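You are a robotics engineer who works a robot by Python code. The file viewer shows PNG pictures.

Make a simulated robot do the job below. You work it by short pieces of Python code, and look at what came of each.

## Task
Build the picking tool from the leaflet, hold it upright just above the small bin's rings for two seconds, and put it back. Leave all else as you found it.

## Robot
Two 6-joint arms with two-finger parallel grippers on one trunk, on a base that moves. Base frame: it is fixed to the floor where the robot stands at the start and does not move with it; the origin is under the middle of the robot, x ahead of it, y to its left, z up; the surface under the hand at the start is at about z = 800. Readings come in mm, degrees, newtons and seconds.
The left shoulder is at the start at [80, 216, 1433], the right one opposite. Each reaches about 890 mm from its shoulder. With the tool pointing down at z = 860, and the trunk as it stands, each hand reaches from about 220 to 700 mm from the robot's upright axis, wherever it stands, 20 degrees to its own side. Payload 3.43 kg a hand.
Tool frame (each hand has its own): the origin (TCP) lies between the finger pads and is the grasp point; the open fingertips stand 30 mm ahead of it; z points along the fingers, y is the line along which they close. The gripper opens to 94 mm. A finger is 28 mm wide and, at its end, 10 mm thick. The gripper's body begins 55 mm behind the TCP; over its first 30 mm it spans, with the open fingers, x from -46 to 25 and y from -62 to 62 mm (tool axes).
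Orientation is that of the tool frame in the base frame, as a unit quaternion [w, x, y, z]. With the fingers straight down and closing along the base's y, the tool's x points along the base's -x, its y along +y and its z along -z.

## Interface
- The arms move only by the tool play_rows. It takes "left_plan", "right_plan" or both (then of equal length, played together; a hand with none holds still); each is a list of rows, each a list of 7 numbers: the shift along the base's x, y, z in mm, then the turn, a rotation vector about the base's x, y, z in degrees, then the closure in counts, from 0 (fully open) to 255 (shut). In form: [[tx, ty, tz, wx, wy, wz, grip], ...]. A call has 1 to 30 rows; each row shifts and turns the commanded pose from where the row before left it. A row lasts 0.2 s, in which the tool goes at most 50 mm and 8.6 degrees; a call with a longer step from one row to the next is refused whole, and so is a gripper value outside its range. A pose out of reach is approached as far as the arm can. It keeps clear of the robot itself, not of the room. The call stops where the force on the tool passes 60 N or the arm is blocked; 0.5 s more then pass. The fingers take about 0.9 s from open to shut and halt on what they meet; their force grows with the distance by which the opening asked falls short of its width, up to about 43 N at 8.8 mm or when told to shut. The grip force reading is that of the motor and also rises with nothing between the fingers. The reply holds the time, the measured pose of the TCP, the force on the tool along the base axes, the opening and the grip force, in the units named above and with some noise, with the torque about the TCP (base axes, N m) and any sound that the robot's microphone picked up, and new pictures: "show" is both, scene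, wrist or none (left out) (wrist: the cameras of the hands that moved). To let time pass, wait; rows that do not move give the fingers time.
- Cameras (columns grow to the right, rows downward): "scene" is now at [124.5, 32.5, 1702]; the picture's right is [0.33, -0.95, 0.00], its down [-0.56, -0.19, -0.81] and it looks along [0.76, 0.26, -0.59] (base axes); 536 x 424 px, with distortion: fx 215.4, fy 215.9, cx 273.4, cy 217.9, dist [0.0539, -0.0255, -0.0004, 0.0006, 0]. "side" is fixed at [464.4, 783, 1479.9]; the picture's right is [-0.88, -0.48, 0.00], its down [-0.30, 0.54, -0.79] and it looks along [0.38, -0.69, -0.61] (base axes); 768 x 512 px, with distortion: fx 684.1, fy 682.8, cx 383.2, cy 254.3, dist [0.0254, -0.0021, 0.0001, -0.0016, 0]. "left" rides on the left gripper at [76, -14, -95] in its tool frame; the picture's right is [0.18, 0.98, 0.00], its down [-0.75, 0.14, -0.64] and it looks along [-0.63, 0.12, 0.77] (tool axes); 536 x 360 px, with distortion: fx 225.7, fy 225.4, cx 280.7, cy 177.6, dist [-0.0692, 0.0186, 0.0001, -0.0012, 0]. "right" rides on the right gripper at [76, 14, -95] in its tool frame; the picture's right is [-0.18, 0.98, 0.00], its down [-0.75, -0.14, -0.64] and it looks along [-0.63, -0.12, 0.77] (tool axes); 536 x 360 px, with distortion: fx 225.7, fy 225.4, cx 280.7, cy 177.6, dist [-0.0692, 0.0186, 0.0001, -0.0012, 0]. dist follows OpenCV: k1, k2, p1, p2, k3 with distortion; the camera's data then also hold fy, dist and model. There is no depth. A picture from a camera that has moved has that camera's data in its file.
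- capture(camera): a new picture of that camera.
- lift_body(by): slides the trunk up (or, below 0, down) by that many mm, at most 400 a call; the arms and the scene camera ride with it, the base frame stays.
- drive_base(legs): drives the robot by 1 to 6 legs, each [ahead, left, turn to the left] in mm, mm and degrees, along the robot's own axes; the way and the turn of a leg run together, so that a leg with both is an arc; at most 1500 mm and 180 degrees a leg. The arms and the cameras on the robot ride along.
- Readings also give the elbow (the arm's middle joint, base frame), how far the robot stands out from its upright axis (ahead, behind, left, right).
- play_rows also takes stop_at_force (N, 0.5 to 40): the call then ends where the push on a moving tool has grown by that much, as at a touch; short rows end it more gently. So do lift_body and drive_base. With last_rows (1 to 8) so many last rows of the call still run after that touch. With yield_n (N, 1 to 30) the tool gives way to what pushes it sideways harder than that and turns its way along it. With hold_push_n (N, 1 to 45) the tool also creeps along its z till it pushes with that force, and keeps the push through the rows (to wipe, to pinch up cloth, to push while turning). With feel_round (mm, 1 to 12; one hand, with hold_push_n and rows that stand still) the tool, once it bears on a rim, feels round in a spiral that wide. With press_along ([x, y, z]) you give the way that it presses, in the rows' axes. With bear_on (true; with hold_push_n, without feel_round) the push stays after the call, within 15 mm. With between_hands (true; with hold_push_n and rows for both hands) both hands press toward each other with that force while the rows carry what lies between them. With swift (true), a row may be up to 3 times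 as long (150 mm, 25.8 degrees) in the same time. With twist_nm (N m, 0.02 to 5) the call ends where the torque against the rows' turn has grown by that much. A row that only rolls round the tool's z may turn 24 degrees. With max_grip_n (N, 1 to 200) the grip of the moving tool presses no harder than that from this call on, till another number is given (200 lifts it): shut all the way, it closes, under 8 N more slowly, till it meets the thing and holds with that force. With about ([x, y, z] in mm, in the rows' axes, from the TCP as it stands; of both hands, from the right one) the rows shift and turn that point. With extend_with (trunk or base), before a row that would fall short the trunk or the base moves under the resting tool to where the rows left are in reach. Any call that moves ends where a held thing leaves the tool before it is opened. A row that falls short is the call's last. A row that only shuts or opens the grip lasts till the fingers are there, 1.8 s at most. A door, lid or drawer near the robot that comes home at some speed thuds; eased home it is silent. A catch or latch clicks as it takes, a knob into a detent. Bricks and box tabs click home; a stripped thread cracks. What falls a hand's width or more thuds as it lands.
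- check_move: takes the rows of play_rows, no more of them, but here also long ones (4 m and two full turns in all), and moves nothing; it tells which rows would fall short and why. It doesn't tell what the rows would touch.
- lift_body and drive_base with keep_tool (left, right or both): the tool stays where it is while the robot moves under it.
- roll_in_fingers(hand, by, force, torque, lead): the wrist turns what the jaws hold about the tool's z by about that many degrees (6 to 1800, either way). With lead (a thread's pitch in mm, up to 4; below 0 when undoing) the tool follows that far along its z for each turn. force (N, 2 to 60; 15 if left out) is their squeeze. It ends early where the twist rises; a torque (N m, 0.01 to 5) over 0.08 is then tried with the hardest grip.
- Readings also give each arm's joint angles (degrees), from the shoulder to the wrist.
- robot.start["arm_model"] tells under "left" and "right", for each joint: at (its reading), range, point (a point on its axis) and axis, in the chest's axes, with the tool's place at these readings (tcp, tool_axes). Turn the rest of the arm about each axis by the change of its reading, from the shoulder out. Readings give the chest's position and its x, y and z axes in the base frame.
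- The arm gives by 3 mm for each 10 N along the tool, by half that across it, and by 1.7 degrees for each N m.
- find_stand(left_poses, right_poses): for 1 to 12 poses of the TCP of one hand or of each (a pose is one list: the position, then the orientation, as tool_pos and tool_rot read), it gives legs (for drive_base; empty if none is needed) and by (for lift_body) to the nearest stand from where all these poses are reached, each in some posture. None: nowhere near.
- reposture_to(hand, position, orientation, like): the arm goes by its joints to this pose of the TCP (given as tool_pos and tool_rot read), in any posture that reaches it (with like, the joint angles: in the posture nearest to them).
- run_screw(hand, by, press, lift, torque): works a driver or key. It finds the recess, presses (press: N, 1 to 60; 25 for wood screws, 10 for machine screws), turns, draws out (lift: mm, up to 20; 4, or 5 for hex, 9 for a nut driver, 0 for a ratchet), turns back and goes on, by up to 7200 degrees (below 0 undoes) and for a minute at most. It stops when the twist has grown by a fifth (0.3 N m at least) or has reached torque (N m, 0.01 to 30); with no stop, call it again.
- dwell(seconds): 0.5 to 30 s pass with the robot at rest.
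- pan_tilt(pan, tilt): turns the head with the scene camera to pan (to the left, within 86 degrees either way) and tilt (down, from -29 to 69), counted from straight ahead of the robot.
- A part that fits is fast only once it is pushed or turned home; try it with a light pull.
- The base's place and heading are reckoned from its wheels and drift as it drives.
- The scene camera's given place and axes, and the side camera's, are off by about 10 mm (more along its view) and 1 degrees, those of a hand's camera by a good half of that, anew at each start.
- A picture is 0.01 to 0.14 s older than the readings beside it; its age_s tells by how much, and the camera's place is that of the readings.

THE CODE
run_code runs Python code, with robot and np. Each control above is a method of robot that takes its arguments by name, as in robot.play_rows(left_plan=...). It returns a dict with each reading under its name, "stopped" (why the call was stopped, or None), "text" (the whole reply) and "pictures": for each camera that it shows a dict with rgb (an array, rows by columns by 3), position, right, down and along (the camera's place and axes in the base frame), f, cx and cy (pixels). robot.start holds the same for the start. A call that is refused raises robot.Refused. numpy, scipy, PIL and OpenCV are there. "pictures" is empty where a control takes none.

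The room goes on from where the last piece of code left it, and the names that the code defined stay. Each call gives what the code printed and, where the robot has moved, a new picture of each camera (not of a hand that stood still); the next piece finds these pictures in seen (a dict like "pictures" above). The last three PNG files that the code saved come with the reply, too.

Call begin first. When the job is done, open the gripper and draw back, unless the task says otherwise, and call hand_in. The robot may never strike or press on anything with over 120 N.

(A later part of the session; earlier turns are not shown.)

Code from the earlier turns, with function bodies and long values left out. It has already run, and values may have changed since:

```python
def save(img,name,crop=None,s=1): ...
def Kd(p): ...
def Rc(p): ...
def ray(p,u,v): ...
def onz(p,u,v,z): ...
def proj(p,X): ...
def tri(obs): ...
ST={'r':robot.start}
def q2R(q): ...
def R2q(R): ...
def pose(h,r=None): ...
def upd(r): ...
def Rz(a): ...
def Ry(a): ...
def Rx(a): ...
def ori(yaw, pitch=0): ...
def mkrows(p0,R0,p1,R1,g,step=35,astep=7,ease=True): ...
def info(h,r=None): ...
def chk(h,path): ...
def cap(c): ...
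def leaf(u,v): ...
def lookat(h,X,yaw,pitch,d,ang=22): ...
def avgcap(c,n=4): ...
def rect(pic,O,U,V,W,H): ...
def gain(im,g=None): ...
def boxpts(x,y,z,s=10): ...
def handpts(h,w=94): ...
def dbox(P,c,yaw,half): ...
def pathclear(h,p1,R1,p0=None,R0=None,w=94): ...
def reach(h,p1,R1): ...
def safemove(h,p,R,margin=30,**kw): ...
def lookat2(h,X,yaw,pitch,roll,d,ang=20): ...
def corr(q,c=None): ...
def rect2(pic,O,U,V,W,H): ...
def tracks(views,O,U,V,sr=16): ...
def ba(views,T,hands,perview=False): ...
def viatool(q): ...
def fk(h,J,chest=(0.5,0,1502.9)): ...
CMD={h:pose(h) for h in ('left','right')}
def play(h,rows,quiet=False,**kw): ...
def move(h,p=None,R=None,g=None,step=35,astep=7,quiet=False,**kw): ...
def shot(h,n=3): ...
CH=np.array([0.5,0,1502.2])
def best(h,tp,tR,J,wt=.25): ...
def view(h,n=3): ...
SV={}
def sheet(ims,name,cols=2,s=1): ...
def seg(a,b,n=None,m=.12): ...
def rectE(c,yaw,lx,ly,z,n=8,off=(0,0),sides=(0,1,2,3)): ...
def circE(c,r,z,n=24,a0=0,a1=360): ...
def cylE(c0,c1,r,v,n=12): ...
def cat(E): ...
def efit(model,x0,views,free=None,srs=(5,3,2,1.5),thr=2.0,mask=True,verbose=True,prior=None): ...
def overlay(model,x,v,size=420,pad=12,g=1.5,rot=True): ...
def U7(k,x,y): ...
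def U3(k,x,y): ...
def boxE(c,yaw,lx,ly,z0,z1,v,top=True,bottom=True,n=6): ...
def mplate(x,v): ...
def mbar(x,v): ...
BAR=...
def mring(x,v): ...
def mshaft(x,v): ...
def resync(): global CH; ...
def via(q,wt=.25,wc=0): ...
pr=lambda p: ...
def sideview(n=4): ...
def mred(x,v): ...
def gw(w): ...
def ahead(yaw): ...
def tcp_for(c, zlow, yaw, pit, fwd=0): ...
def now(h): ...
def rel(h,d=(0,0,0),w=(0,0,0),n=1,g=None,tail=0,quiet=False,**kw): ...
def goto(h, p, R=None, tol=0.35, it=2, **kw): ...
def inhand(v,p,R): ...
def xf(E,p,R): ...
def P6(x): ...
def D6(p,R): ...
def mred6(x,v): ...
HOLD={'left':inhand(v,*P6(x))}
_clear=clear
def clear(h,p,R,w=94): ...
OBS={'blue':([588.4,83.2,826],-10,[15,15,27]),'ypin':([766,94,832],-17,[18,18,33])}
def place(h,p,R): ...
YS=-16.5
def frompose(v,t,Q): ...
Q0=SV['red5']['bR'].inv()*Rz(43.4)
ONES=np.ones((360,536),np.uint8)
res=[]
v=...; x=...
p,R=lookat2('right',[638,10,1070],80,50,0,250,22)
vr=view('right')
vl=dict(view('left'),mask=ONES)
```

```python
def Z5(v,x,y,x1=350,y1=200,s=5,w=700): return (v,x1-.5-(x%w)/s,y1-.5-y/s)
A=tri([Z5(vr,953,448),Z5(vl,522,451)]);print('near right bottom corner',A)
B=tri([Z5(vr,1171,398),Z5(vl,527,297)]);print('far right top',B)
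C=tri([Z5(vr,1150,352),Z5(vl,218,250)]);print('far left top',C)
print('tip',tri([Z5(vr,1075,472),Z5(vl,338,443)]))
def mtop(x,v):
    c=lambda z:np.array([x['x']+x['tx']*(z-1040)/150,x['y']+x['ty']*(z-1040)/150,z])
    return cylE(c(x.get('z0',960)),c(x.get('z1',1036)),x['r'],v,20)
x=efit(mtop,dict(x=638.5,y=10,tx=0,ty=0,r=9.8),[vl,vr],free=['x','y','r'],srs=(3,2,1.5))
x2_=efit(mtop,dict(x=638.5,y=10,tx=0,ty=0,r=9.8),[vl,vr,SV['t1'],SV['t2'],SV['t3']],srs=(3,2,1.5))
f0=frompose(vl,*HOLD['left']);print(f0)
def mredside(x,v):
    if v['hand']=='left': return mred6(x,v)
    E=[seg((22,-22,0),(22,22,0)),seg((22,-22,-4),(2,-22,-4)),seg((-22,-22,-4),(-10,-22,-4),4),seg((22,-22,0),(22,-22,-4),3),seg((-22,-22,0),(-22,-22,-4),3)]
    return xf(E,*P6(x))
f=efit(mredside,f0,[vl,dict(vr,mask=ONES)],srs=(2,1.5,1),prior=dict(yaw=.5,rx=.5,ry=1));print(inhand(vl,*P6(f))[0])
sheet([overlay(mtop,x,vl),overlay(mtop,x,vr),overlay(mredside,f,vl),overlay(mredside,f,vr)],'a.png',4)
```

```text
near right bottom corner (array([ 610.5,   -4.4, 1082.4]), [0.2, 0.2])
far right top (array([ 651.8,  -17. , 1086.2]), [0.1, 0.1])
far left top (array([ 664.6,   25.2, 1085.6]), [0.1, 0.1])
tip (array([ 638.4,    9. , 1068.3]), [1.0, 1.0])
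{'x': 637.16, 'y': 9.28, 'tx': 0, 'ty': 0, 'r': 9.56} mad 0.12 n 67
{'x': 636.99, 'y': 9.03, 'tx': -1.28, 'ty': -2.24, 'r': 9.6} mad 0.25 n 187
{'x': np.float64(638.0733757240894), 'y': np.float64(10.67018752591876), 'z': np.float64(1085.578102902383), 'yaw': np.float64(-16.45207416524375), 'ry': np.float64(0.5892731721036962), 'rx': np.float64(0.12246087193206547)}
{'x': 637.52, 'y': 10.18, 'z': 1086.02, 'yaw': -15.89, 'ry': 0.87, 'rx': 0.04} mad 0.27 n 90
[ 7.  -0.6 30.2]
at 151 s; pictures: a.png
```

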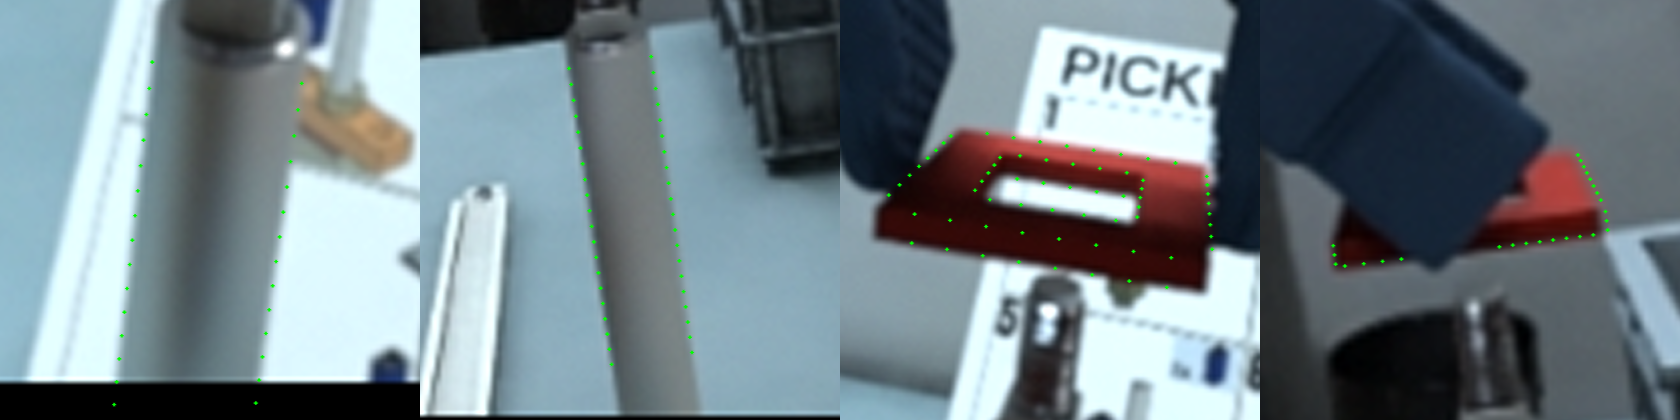

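```python
SH=np.array([637.2,9.4]);HOLD['left']=(np.array([7.1,-0.4,30.2]),Q0)
def part(h): 
    p,R=now(h);t,Q=HOLD[h];return p+R.apply(t),R*Q
def pinfo(h):
    p,R=part(h);print('   part',p,R.as_euler('ZYX',degrees=True).round(2).tolist())
def slide(h,p,R,step=4,f=3,**kw):
    pt,Rt=place(h,p,R);CMD[h]=now(h);r=move(h,pt,Rt,step=step,stop_at_force=f,**kw);pinfo(h);return r
r=slide('left',[*SH,1056],Rz(YS))
if not r['stopped']: r=slide('left',[*SH,1025],Rz(YS),step=3)
if not r['stopped']: r=slide('left',[*SH,960],Rz(YS),step=5)
vl=dict(view('left'),mask=ONES);vr=view('right')
sheet([gain(v['rgb'][:200,180:380][::-1,::-1],1.5) for v in(vl,vr)],'a.png',2,3)
```

```text
left t 153.6 p [ 622.2   14.7 1082.3] z [0.654, -0.196, -0.731] y [0.284, 0.959, -0.003] F [-0.8, -0.5, -0.3] T [-0.03, 0.01, 0.03] w 43.1 gf 25.1 J [-21.6, 25.0, 0.0, 109.6, -3.5, -91.6, 3.7]  
   part [ 637.2    9.6 1054.9] [-16.5, -0.03, 0.0]
left t 156.3 p [ 621.6   15.2 1055.2] z [0.654, -0.193, -0.731] y [0.282, 0.96, -0.002] F [-0.2, -0.1, 0.7] T [0.01, 0.0, -0.01] w 43.1 gf 25.6 J [-21.6, 22.3, 0.0, 107.9, -3.5, -87.2, 4.0]  
   part [ 636.6    9.9 1026.9] [-16.46, -0.03, -0.01]
left t 159.7 p [621.7  13.4 985.2] z [0.654, -0.196, -0.731] y [0.284, 0.959, -0.003] F [-0.1, 0.6, 0.3] T [0.03, -0.01, 0.0] w 43.1 gf 25.5 J [-21.6, 17.3, 0.0, 101.9, -3.6, -76.2, 4.7]  
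   part [636.8   9.4 958.5] [-16.48, -0.05, -0.03]
at 161 s; pictures: scene, left, side, a.png
```

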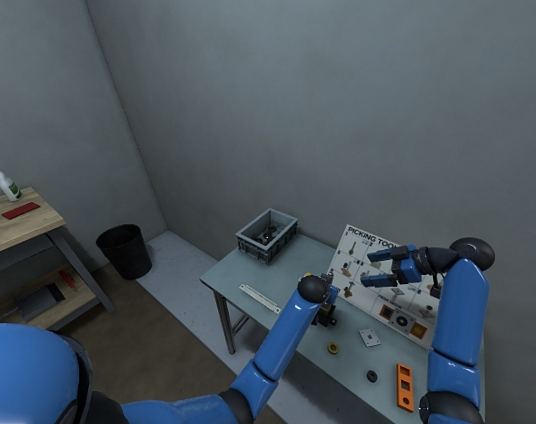

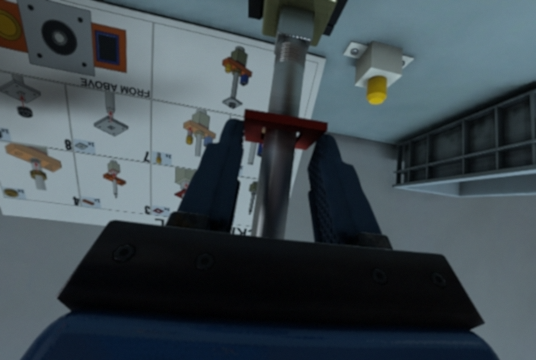

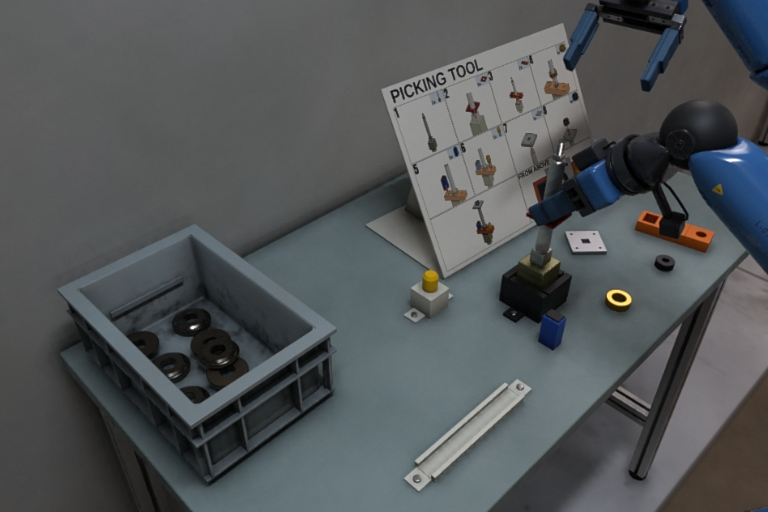

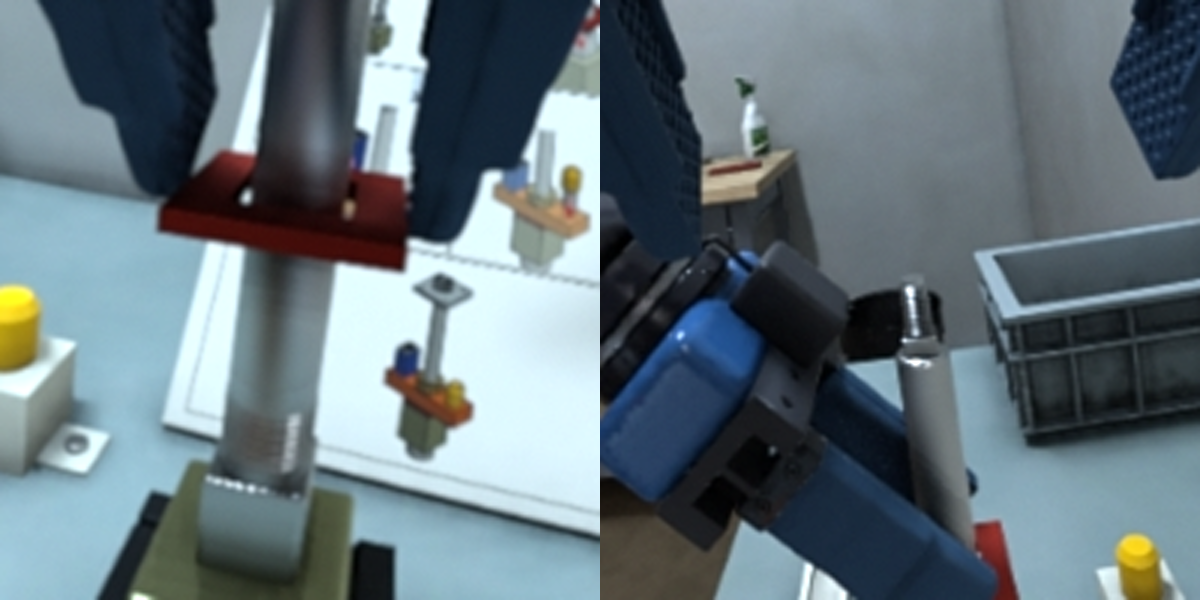

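```python
r=slide('left',[*SH,925],Rz(YS),step=5)
vl=dict(view('left'),mask=ONES)
def mgreen(x,v):
    c=(x['x'],x['y']);return boxE(c,x['yaw'],x['G'],x['G'],x['zg']-18,x['zg'],v,bottom=False,n=8)
G=efit(mgreen,dict(x=637.2,y=9.4,yaw=-17,G=44,zg=876),[SV[k] for k in('b1','b2','b3')],srs=(2,1.5,1))
def mhold(x,v):
    c=(x['x'],x['y']);return boxE(c,x['yaw'],x['lx'],x['ly'],x['z0'],x['z1'],v,top=False,n=10)
HD=efit(mhold,dict(x=637.2,y=9.4,yaw=-17,lx=70,ly=66,z0=800,z1=850),[SV[k] for k in('b1','b2','b3','pl1')],srs=(5,3,2,1.5,1),free=['x','y','yaw','lx','ly','z0'])
sheet([overlay(mgreen,G,SV[k],g=2) for k in('b1','b2','b3')]+[overlay(mgreen,G,vl,g=2)]+[overlay(mhold,HD,SV[k],g=3) for k in('b1','b2','b3','pl1')],'a.png',4)
```

```text
left t 162.9 p [622.1  14.2 952.6] z [0.654, -0.196, -0.731] y [0.284, 0.959, -0.003] F [0.1, -0.7, -0.7] T [0.0, -0.03, -0.02] w 43.1 gf 25.3 J [-21.7, 15.4, 0.0, 98.1, -3.7, -70.6, 5.1]  
   part [636.1   9.1 924.3] [-16.55, 0.02, -0.04]
{'x': 637.05, 'y': 9.64, 'yaw': -15.68, 'G': 42.73, 'zg': 876.12} mad 0.2 n 119
Traceback (most recent call last):
  File "code31", line 9, in <module>
    HD=efit(mhold,dict(x=637.2,y=9.4,yaw=-17,lx=70,ly=66,z0=800,z1=850),[SV[k] for k in('b1','b2','b3','pl1')],srs=(5,3,2,1.5,1),free=['x','y','yaw','lx','ly','z0'])
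  File "code16", line 38, in efit
    s_=least_squares(f,[x[k] for k in free],loss='cauchy',f_scale=.35,diff_step=None);x.update(zip(free,map(float,s_.x)))
  File "code16", line 35, in f
    e=[((proj(v,cat(model(y,v))[0])-o[0])*o[1]).sum(1)[o[2]] for v,o in zip(views,obs)]
                ~~~^^^^^^^^^^^^
  File "code16", line 14, in cat
    def cat(E): return np.vstack([e[0] for e in E]),np.vstack([e[1] for e in E])
                       ~~~~~~~~~^^^^^^^^^^^^^^^^^^^
ValueError: need at least one array to concatenate
at 163 s; pictures: scene, left, side
```

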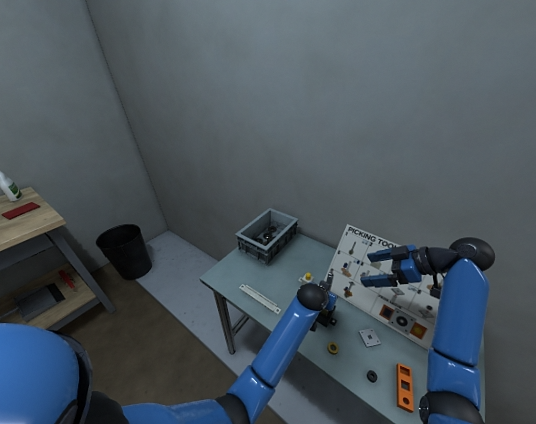

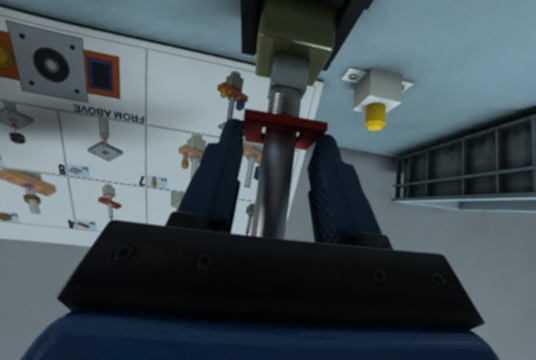

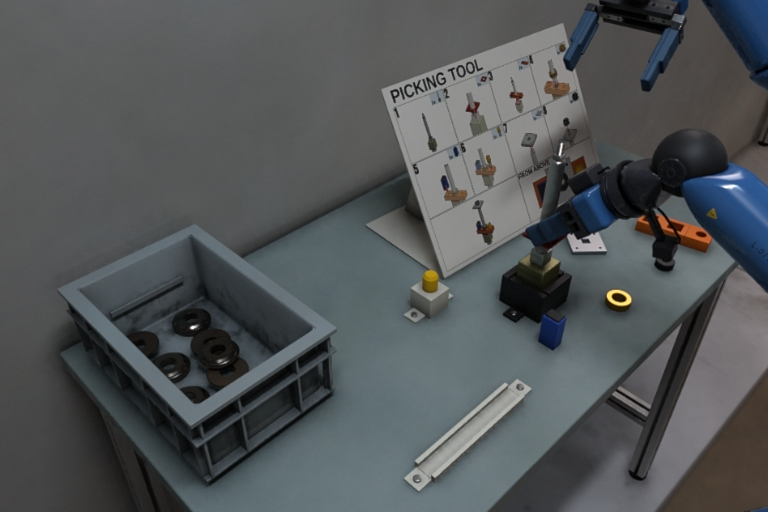

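```python
YS=-16.0
p,R=lookat2('right',[637,9,895],74,50,0,240,22);print(p,pathclear('right',p,R))
safemove('right',p,R,margin=20)
r=slide('left',[637.1,9.6,906],Rz(YS),step=3)
vl=dict(view('left'),mask=ONES);vr=dict(view('right'),mask=ONES)
def mfoot(x,v):
    c=(x['x'],x['y']);return boxE(c,x['yaw'],x['s'],x['s'],x['zg'],x['zs'],v,top=False,n=6)
def mfg(x,v): return mfoot(x,v)+cylE([x['x'],x['y'],930],[x['x'],x['y'],960],x['r'],v,10)
F=efit(mfg,dict(x=637.1,y=9.6,yaw=-16,s=21.3,zg=876,zs=893,r=9.6),[vl,vr],free=['x','y','s','r','zg'],srs=(2,1.5,1))
f0=frompose(vl,*HOLD['left'])
f=efit(mredside,f0,[vl,vr],srs=(2,1.5,1),prior=dict(yaw=.5,rx=.5,ry=1));print(inhand(vl,*P6(f))[0])
sheet([overlay(mfg,F,vl),overlay(mfg,F,vr),overlay(mredside,f,vl),overlay(mredside,f,vr)],'a.png',4)
```

```text
[605.3 -92.3 966.1] {'leaf': (114, 'fing'), 'table': (136, 'fing'), 'shaft': (76, 'fing'), 'holder': (79, 'fing'), 'bin': (391, 'fing'), 'other': (16, 'fing'), 'blue': (157, 'fing'), 'ypin': (199, 'fing')}
SKIP clearance {'leaf': (114, 'fing'), 'table': (136, 'fing'), 'shaft': (76, 'fing'), 'holder': (79, 'fing'), 'bin': (391, 'fing'), 'other': (16, 'fing'), 'blue': (157, 'fing'), 'ypin': (199, 'fing')}
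left t 165.6 p [623.4  13.3 932.6] z [0.658, -0.186, -0.73] y [0.271, 0.963, -0.001] F [-0.2, -0.3, -0.3] T [0.0, 0.0, -0.02] w 43.1 gf 26.0 J [-21.7, 14.8, 0.0, 95.4, -4.2, -67.3, 5.9]  
   part [637.8   9.6 905.1] [-15.96, -0.03, -0.03]
{'x': 636.84, 'y': 8.62, 'yaw': -16, 's': 20.76, 'zg': 876.87, 'zs': 893, 'r': 9.58} mad 0.22 n 50
{'x': 639.83, 'y': 9.33, 'z': 904.63, 'yaw': -15.59, 'ry': 0.59, 'rx': -0.45} mad 0.19 n 57
[ 6.  -0.2 31.9]
at 167 s; pictures: scene, left, side, a.png
```

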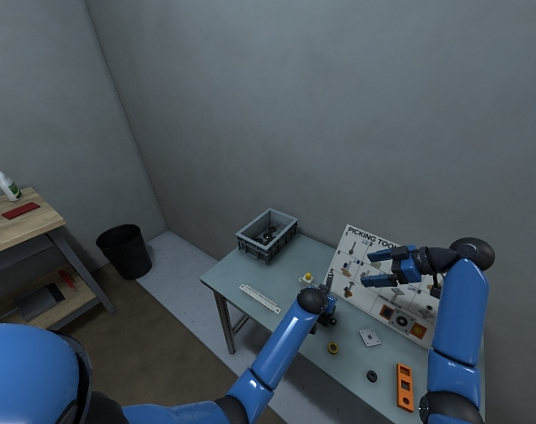

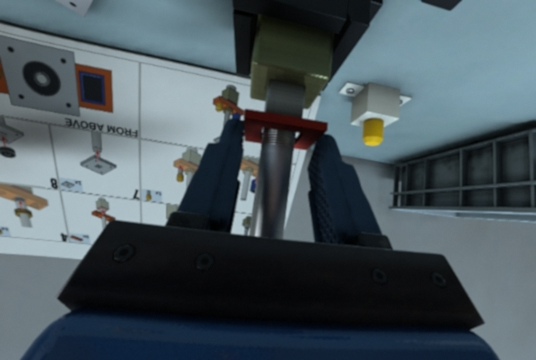

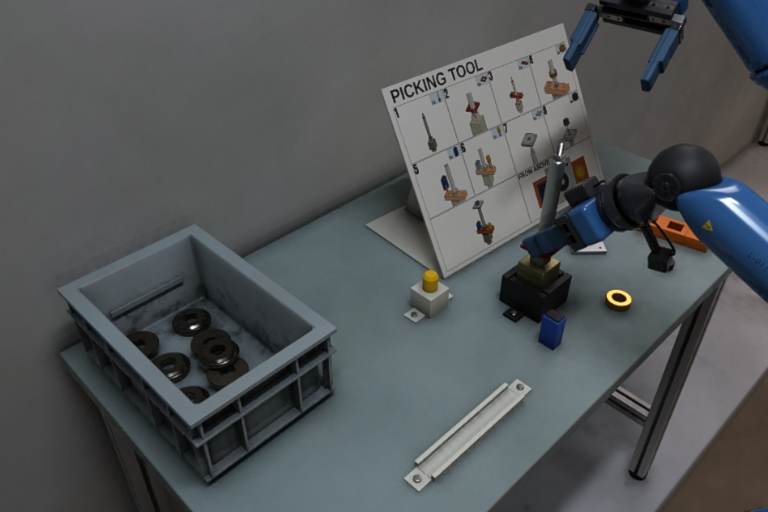

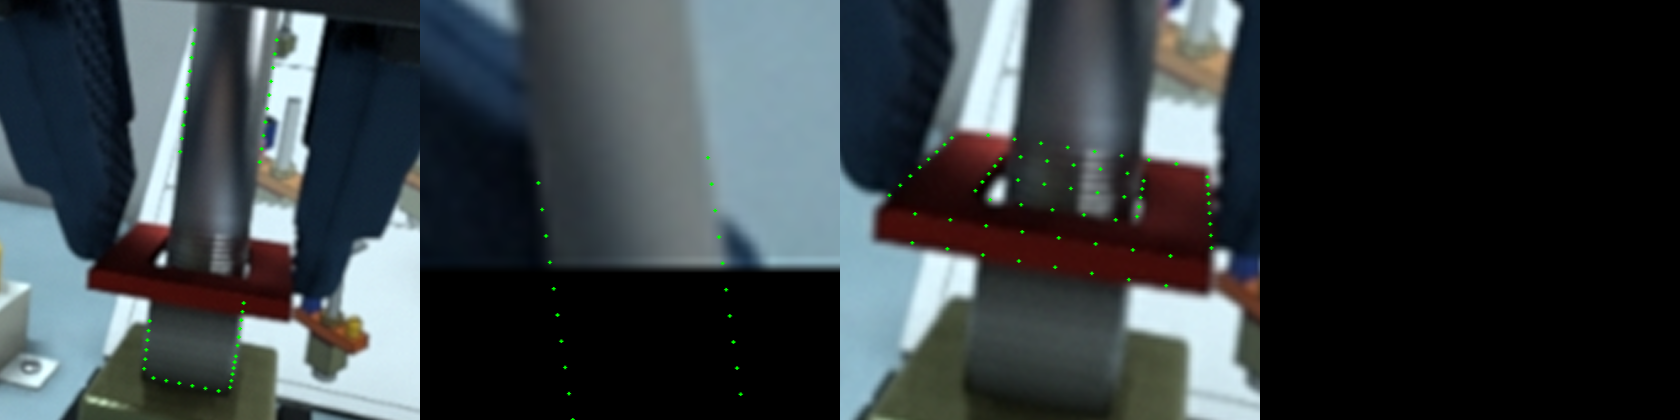

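```python
def force(h,s=.6):
    r=upd(robot.dwell(seconds=s));return np.array(r[h+'_mean force'])
lat=Rz(YS).apply([0,1,0]);fw=ahead(YS)
rel('left',-1.2*lat-0.5*fw,n=2,tail=2);pinfo('left')
r=rel('left',(0,0,-13),n=20,stop_at_force=2.5);pinfo('left');print(force('left'))
vl=dict(view('left'),mask=ONES)
sheet([gain(vl['rgb'][60:180,220:350][::-1,::-1],2)],'a.png',1,6)
```

```text
left t 167.4 p [622.   14.5 933.3] z [0.658, -0.187, -0.73] y [0.273, 0.962, -0.001] F [0.2, 0.5, -0.9] T [0.04, 0.02, -0.02] w 43.1 gf 26.0 J [-21.8, 14.7, 0.0, 95.7, -4.3, -67.4, 6.0]  
   part [636.9   9.6 906.1] [-15.96, -0.12, -0.01]
left t 171.6 p [621.9  14.2 919.4] z [0.659, -0.188, -0.729] y [0.275, 0.962, 0.0] F [0.8, -0.9, 1.2] T [0.0, -0.09, -0.01] w 43.1 gf 25.4 J [-21.8, 14.2, 0.0, 93.8, -4.4, -65.0, 6.2]  
   part [636.9   9.6 892. ] [-15.97, -0.14, 0.01]
[ 1.  -0.7  0.7]
at 173 s; pictures: scene, left, side, a.png
```

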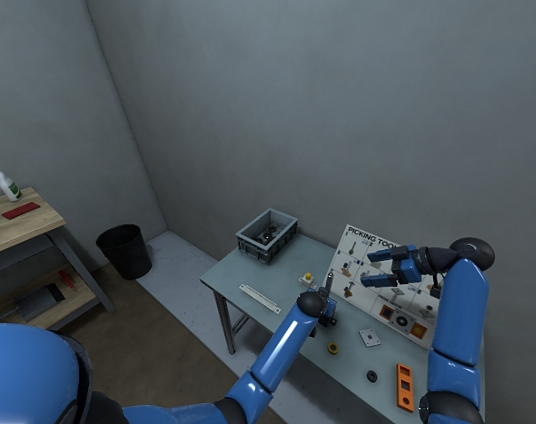

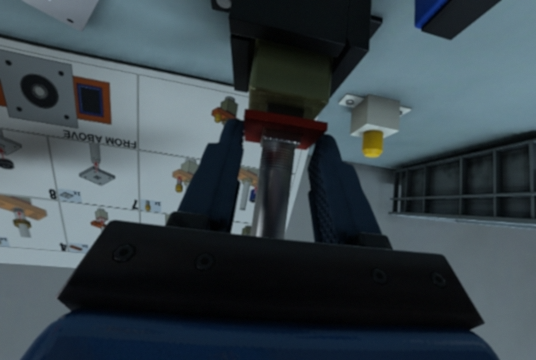

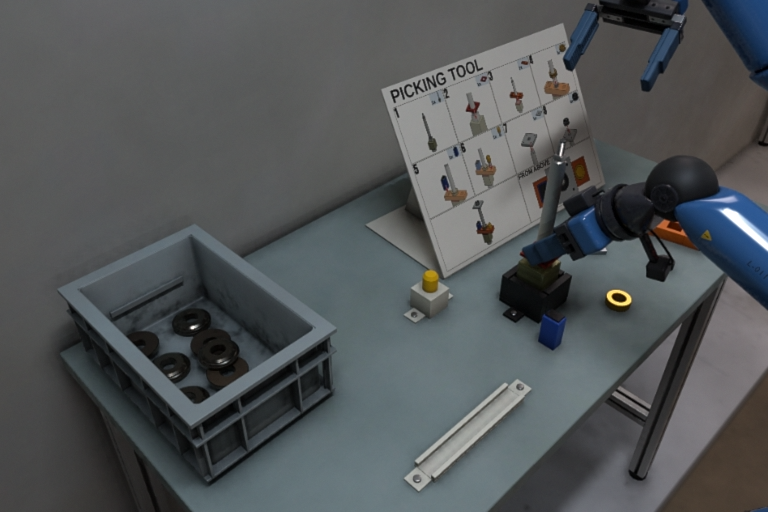

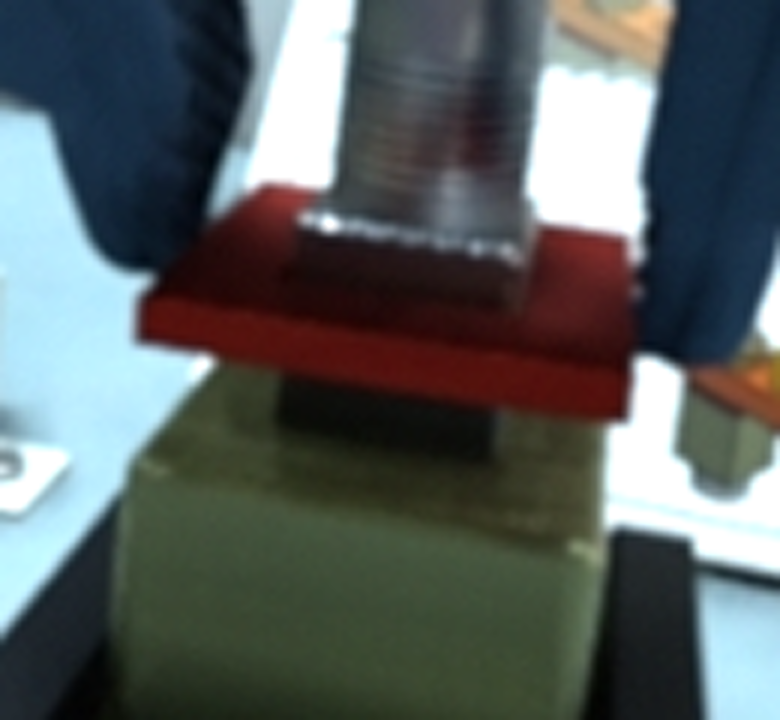

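```python
r=rel('left',(0.3,-0.3,-16),n=22,stop_at_force=4);pinfo('left');print(force('left'))
vl=dict(view('left'),mask=ONES)
sheet([gain(vl['rgb'][60:180,220:350][::-1,::-1],2)],'a.png',1,6)
```

```text
(cmd resync)
left t 177.3 p [622.6  14.5 907.4] z [0.657, -0.185, -0.731] y [0.272, 0.962, 0.001] F [0.1, 0.9, 1.5] T [0.08, -0.04, 0.01] w 43.1 gf 25.1 J [-21.9, 14.0, 0.0, 92.0, -4.6, -63.1, 6.4] STOP stopped in row 21 (left hand): the force on the tool changed by as much as was asked; the commanded pose now lies on the row's line, as far along as the tool got
   part [637.2   9.1 880.3] [-15.98, -0.04, 0.11]
[1.7 0.5 1.6]
at 178 s; pictures: scene, left, side, a.png
```

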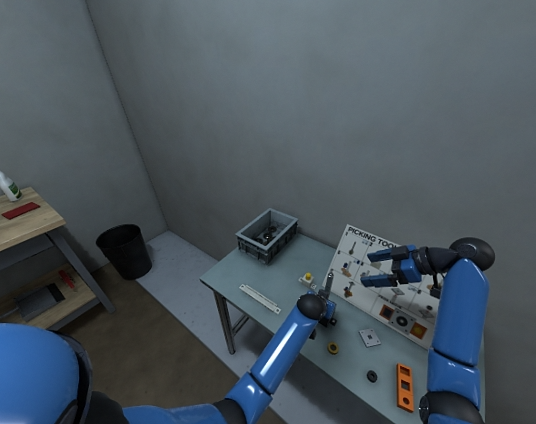

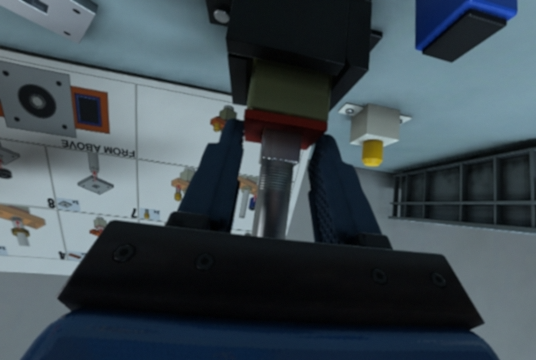

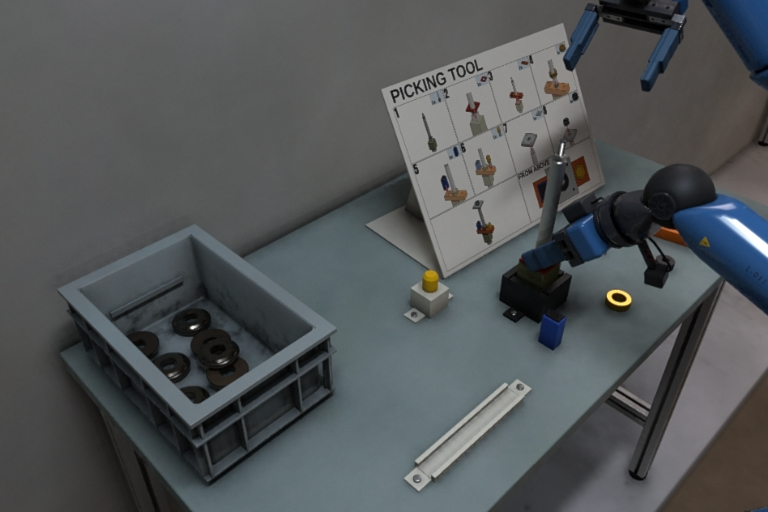

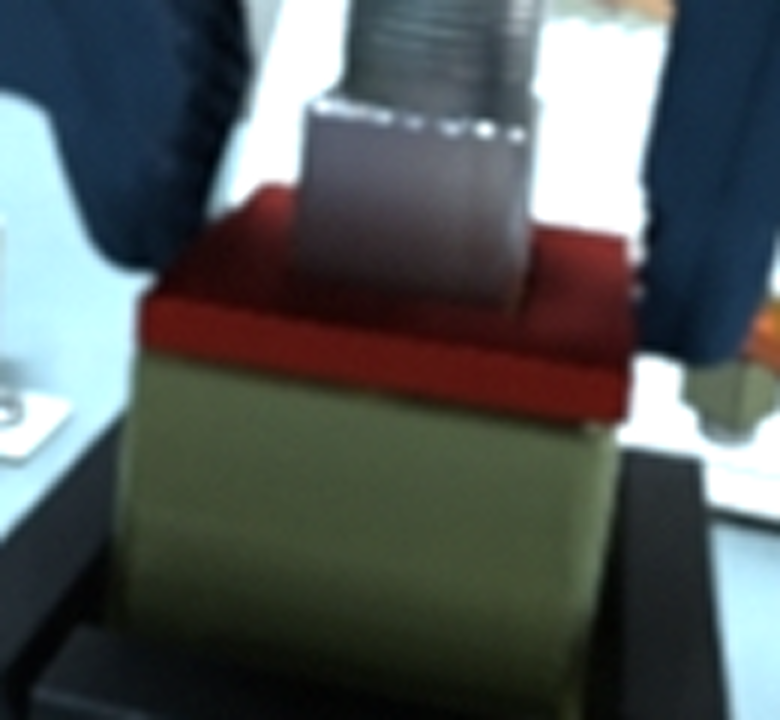

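```python
rel('left',g=gw(60),quiet=True)
rel('left',-ahead(YS)*50+[0,0,40],n=5,tail=1)
p,R=lookat2('left',[637,9,1060],-100,50,0,270,22);print(p)
safemove('left',[560,150,1000],ori(-50,45),quiet=True,margin=15)
r=upd(robot.lift_body(by=70,keep_tool='both'));resync();print(r['trunk travel left (down, up)'],r['chest position'])
safemove('right',[520,-260,1000],ori(10,43))
R=ori(BAR['yaw'],43);p=tcp_for((BAR['x'],BAR['y']),850,BAR['yaw'],43,2);print(p)
safemove('right',p,R,g=gw(62))
SV['bar3']=view('right')
B2=efit(mbar,BAR,[SV[k] for k in('bar1','bar2','bar3')],srs=(3,2,1.5,1))
sheet([overlay(mbar,B2,SV[k]) for k in('bar1','bar2','bar3')],'a.png',3)
```

```text
left t 181.0 p [574.5  28.3 947.4] z [0.658, -0.189, -0.729] y [0.276, 0.961, 0.001] F [0.1, -0.7, -0.8] T [0.0, -0.01, 0.01] w 59.8 gf 0.0 J [-22.5, 7.8, 0.0, 107.7, -4.7, -72.5, 6.2]  
[ 655.8  142.3 1140.4]
[-750.0, 90.0] [0.8, -0.3, 1416.1]
right t 187.5 p [ 519.2 -258.3  998.8] z [0.671, 0.123, -0.731] y [-0.177, 0.984, 0.003] F [-0.6, -0.2, -0.4] T [0.0, -0.02, 0.01] w 93.9 gf 0.0 J [12.7, -5.0, 0.0, 119.4, 16.1, -74.4, -21.5]  
[ 473.9 -260.1  881.5]
right t 189.0 p [ 472.2 -258.2  883.6] z [0.679, -0.057, -0.732] y [0.085, 0.996, 0.001] F [-0.3, 0.8, -0.1] T [0.0, -0.01, 0.05] w 62.2 gf 0.0 J [6.9, -15.8, 0.0, 108.2, 1.9, -49.5, -2.8]  
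{'x': 485.64, 'y': -260.67, 'yaw': -4.91, 'L': 114.82, 'W': 37.51, 'h': 22.79, 'px': 20.57, 'py': 26.63, 'po': 40.65, 'ro': 40.55, 'rr': 8.28, 'z': 820.69} mad 0.14 n 287
at 190 s; pictures: scene, right, left, side, a.png
```

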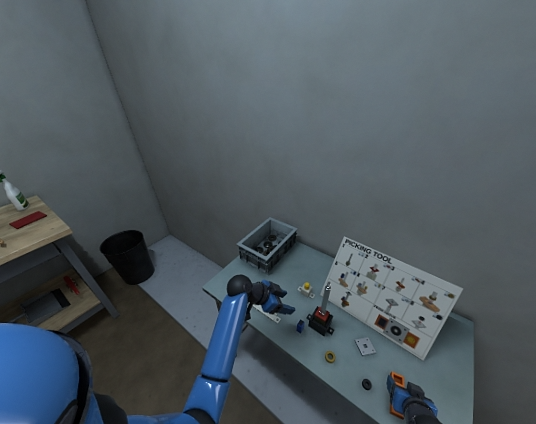

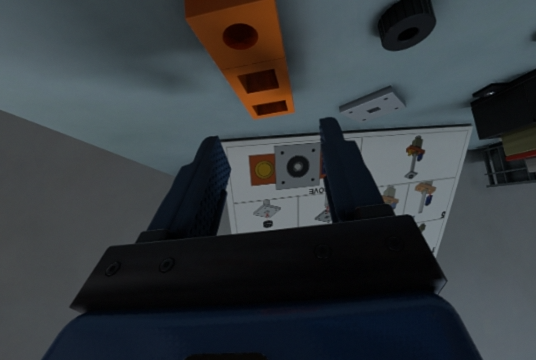

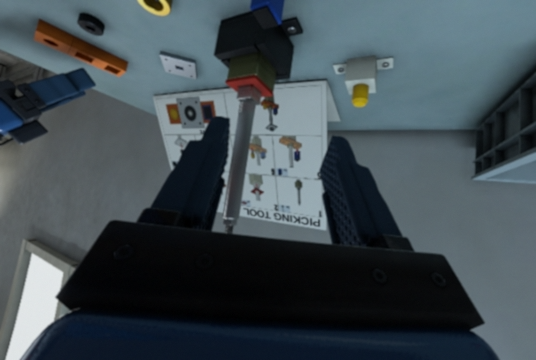

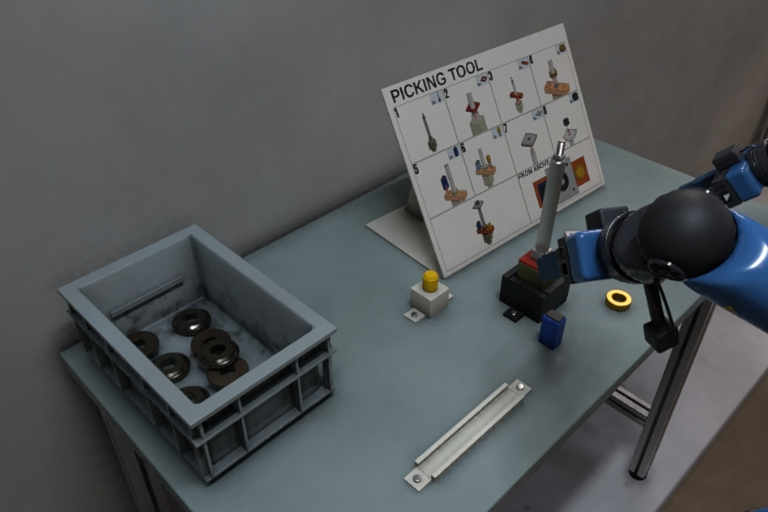

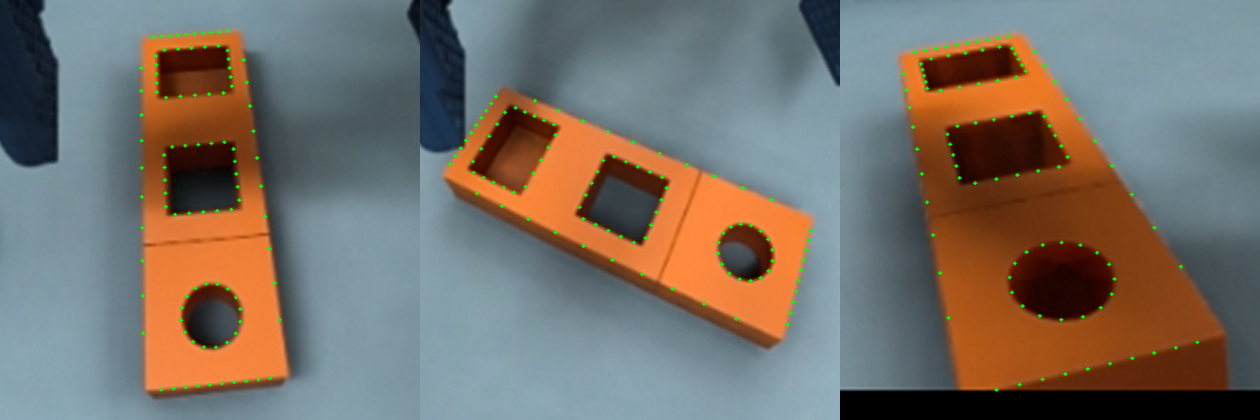

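```python
def upd(r):
    global CH
    ST['r']=r
    if 'trunk travel left (down, up)' in r: CH=np.array([0.5,0,0.6*(1507.2-r['trunk travel left (down, up)'][1])+0.4*(r['chest position'][2]-0.7)])
    return r
upd(ST['r']);print(CH)
BAR.update(x=485.9,y=-260.9,z=820,yaw=-4.95,L=115.5,W=37.8,h=22.9,px=20.7,py=26.7,po=40.9,ro=40.9)
R=ori(BAR['yaw'],43);p=tcp_for((BAR['x'],BAR['y']),804,BAR['yaw'],43,2)
CMD['right']=now('right');move('right',p,R,step=5,stop_at_force=5)
SV['bar4']=view('right');print(now('right')[0]-p)
rel('right',g=gw(44),quiet=True)
rel('right',g=255,max_grip_n=40);print(force('right'))
v5=view('right')
rel('right',(0,0,40),n=5,tail=2);print(force('right'))
v6=dict(view('right'),mask=ONES)
def mbar6(x,v):
    E=rectE((0,0),0,115.5,37.8,0,10)+rectE((0,0),0,22.9,22.9,0,5)+rectE((0,0),0,20.7,26.7,0,5,off=(40.9,0))+circE((-40.9,0),8.3,0,16)
    return xf(E,*P6(x))
t,Q=inhand(v5,[BAR['x'],BAR['y'],820],Rz(BAR['yaw']));print(t);t[1]=0
x0=frompose(v6,t,Q);x=efit(mbar6,x0,[v6],srs=(3,2,1.5,1));print(inhand(v6,*P6(x))[0])
sheet([overlay(mbar6,x0,v6,600),overlay(mbar6,x,v6,600)],'a.png',2)
```

```text
[   0.5    0.  1416.4]
right t 192.2 p [ 474.4 -260.6  832.2] z [0.677, -0.061, -0.733] y [0.092, 0.996, 0.002] F [-0.2, -0.5, 0.0] T [-0.02, 0.02, -0.02] w 62.2 gf 0.2 J [7.2, -14.4, 0.0, 97.9, 2.1, -40.6, -3.0]  
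[ 0.6 -0.7 -2.2]
right t 194.7 p [ 473.4 -262.   832.4] z [0.682, -0.065, -0.729] y [0.09, 0.996, -0.005] F [-0.5, -0.9, 1.2] T [-0.06, 0.09, 0.02] w 37.2 gf 42.6 J [7.1, -14.5, 0.0, 97.8, 1.7, -39.9, -3.0]  
[ 0.  -0.2  1. ]
right t 197.3 p [ 472.6 -261.5  870.3] z [0.686, -0.065, -0.724] y [0.091, 0.996, -0.002] F [0.4, -0.1, -0.8] T [0.01, -0.01, -0.02] w 37.2 gf 43.1 J [7.2, -15.6, 0.0, 105.4, 1.6, -46.3, -2.7]  
[ 0.4  0.2 -0.5]
[ 1.   1.3 17.6]
{'x': 486.54, 'y': -262.35, 'z': 857.64, 'yaw': -5.02, 'ry': -0.49, 'rx': -0.36} mad 0.16 n 92
[-0.2  0.2 18.1]
at 198 s; pictures: scene, right, side, a.png
```

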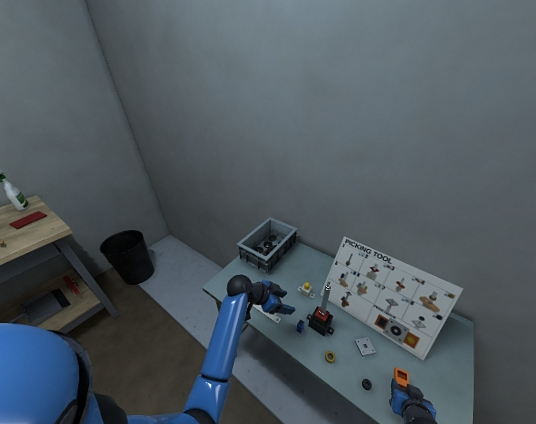

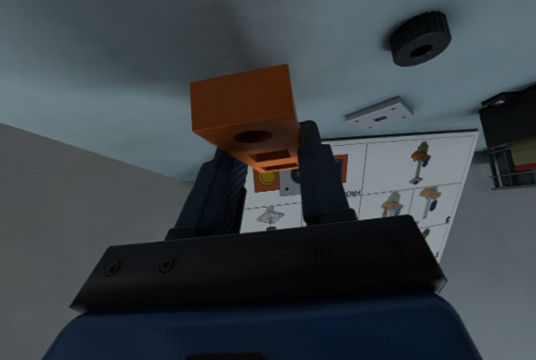

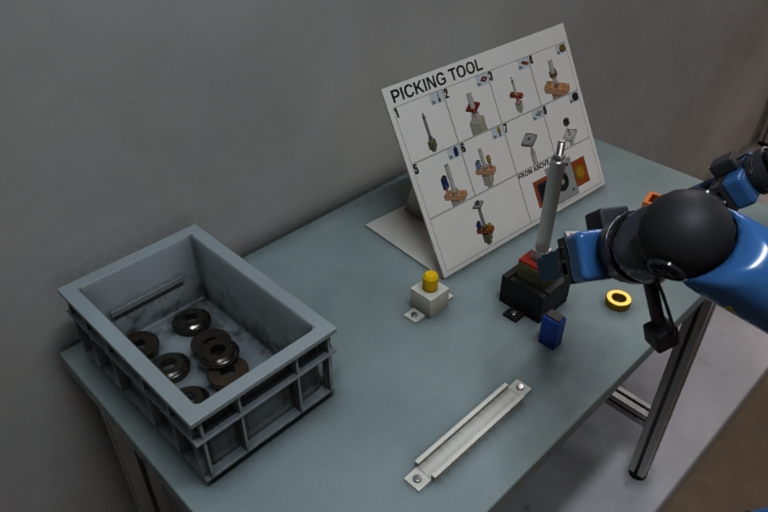

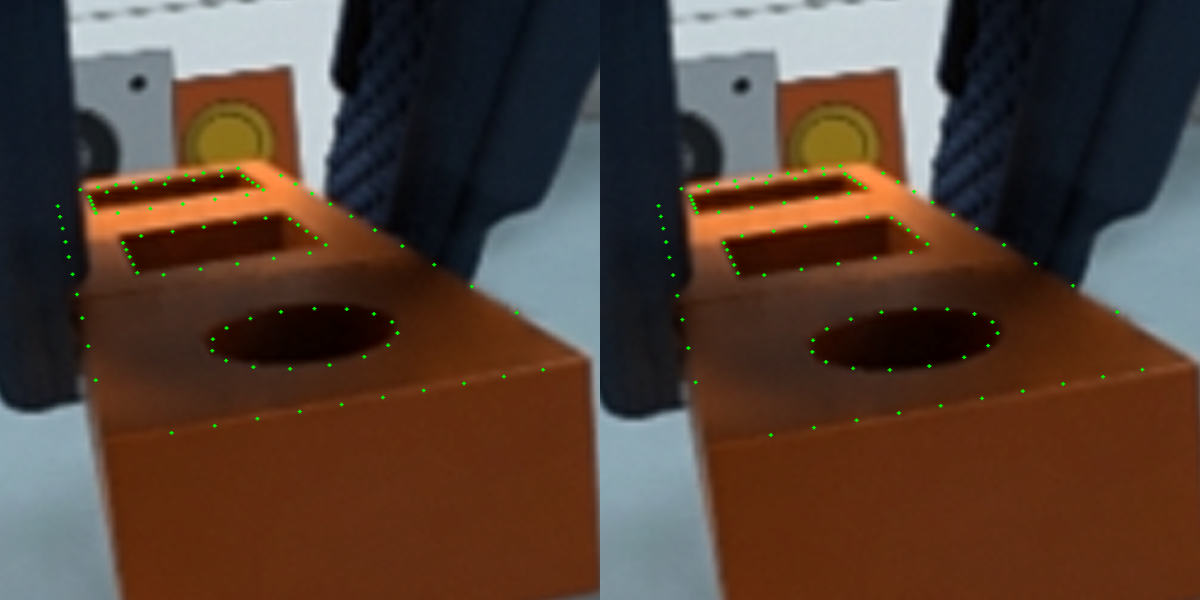

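```python
HOLD['right']=(np.array([0.1,0.1,18.0]),inhand(v6,*P6(x))[1])
YB=YS+90
path=[place('right',[540,-250,1000],Rz(5)),place('right',[600,-160,1115],Rz(50)),place('right',[*SH,1115],Rz(YB)),place('right',[*SH,900],Rz(YB))]
chk('right',path)
for a in path[:3]:
    print(safemove('right',*a,step=25,margin=25))
```

```text
every row is in reach
right t 200.4 p [ 529.4 -251.6 1010.4] z [0.681, 0.051, -0.73] y [-0.076, 0.997, -0.002] F [0.1, -0.2, -0.7] T [-0.01, 0.01, -0.01] w 37.2 gf 42.8 J [8.5, -4.0, 0.0, 120.4, 9.1, -74.2, -12.1]  
True
right t 202.7 p [ 593.3 -171.6 1125.4] z [0.445, 0.521, -0.728] y [-0.761, 0.649, -0.001] F [0.3, 1.0, -0.7] T [-0.03, -0.05, 0.02] w 37.2 gf 42.5 J [8.4, 21.0, 0.0, 110.7, 36.4, -102.4, -40.5]  
True
right t 204.9 p [ 637.2   -2.3 1124.7] z [0.192, 0.657, -0.729] y [-0.959, 0.284, 0.002] F [-0.6, 1.1, -0.9] T [-0.03, -0.03, 0.02] w 37.2 gf 42.4 J [-8.6, 34.2, 0.0, 87.9, 38.9, -98.3, -50.7]  
True
at 205 s; pictures: scene, right, side
```

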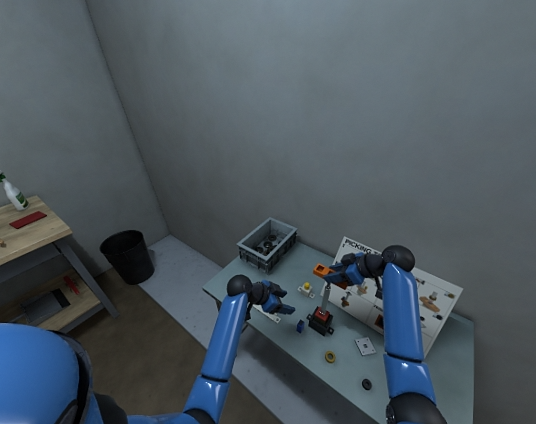

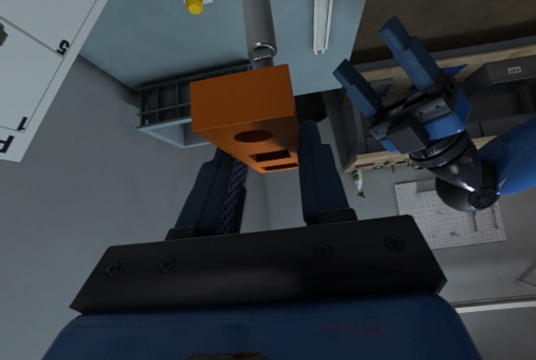

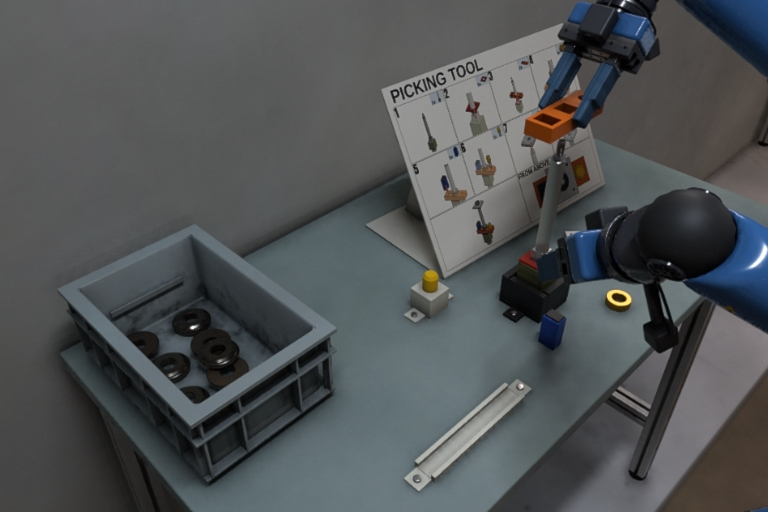

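```python
r=slide('right',[*SH,1096],Rz(YB),step=4)
p,R=lookat2('left',[637,9,1065],-22,50,0,250,22);print(p,pathclear('left',p,R))
safemove('left',[500,120,1100],ori(-25,50),g=0,quiet=True,margin=20)
safemove('left',p,R,margin=20)
vl=dict(view('left'),mask=ONES);vr=dict(view('right'),mask=ONES)
def mbarside(x,v):
    if v['hand']=='right':
        E=rectE((0,0),0,115.5,37.8,0,10,sides=(2,3))+rectE((0,0),0,22.9,22.9,0,5)+rectE((0,0),0,20.7,26.7,0,5,off=(40.9,0))+circE((-40.9,0),8.3,0,16)+rectE((0,0),0,115.5,37.8,-20,8,sides=(2,))+[seg((-57.75,s*18.9,0),(-57.75,s*18.9,-20),6) for s in(1,-1)]
    else:
        E=rectE((0,0),0,115.5,37.8,0,8,sides=(0,2))+rectE((0,0),0,115.5,37.8,-20,16,sides=(1,))+[seg((s*57.75,18.9,0),(s*57.75,18.9,-20),6) for s in(1,-1)]+[seg((25,18.9,0),(57,18.9,0)),seg((25,-18.9,0),(57,-18.9,0))]+rectE((0,0),0,20.7,26.7,0,5,off=(40.9,0))
    return xf(E,*P6(x))
f0=frompose(vr,*HOLD['right']);print(f0)
f=efit(mbarside,f0,[vl,vr],srs=(2.5,1.5,1));print(inhand(vr,*P6(f))[0])
x=efit(mtop,dict(x=637.2,y=9.4,tx=0,ty=0,r=9.6,z0=980),[vl,vr],free=['x','y','r'],srs=(3,2,1.5))
sheet([overlay(mtop,x,vl),overlay(mtop,x,vr),overlay(mbarside,f,vl),overlay(mbarside,f,vr)],'a.png',4)
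```

```text
right t 206.6 p [ 633.3   -2.6 1107.9] z [0.193, 0.656, -0.729] y [-0.958, 0.286, 0.003] F [0.2, 0.7, -0.4] T [0.02, 0.0, -0.01] w 37.2 gf 42.5 J [-8.5, 32.6, 0.0, 87.7, 38.8, -96.9, -51.9]  
   part [ 636.5    8.  1096.5] [73.76, -0.18, 0.06]
[ 528.6   49.3 1139.2] {'leaf': (263, 'fing'), 'table': (170, 'fing'), 'shaft': (88, 'fing'), 'holder': (133, 'fing'), 'bin': (216, 'fing'), 'other': (29, 'fing'), 'blue': (126, 'fing'), 'ypin': (186, 'fing')}
left t 209.7 p [ 527.9   51.  1140.5] z [0.71, -0.29, -0.642] y [0.378, 0.926, -0.001] F [0.5, -0.4, 0.2] T [-0.03, -0.04, 0.0] w 93.9 gf 0.1 J [-19.2, 6.7, 0.0, 131.2, 2.1, -87.8, -1.9]  
{'x': np.float64(636.4307459760906), 'y': np.float64(8.018586411498266), 'z': np.float64(1096.3353386504102), 'yaw': np.float64(73.803359888457), 'ry': np.float64(-0.15781303296622676), 'rx': np.float64(0.07476569119815096)}
{'x': 635.93, 'y': 6.81, 'z': 1096.46, 'yaw': 73.41, 'ry': 0.27, 'rx': 0.32} mad 0.2 n 142
[ 1.   0.2 17. ]
{'x': 636.78, 'y': 9.0, 'tx': 0, 'ty': 0, 'r': 9.46, 'z0': 980} mad 0.13 n 77
at 211 s; pictures: scene, right, left, side, a.png
```

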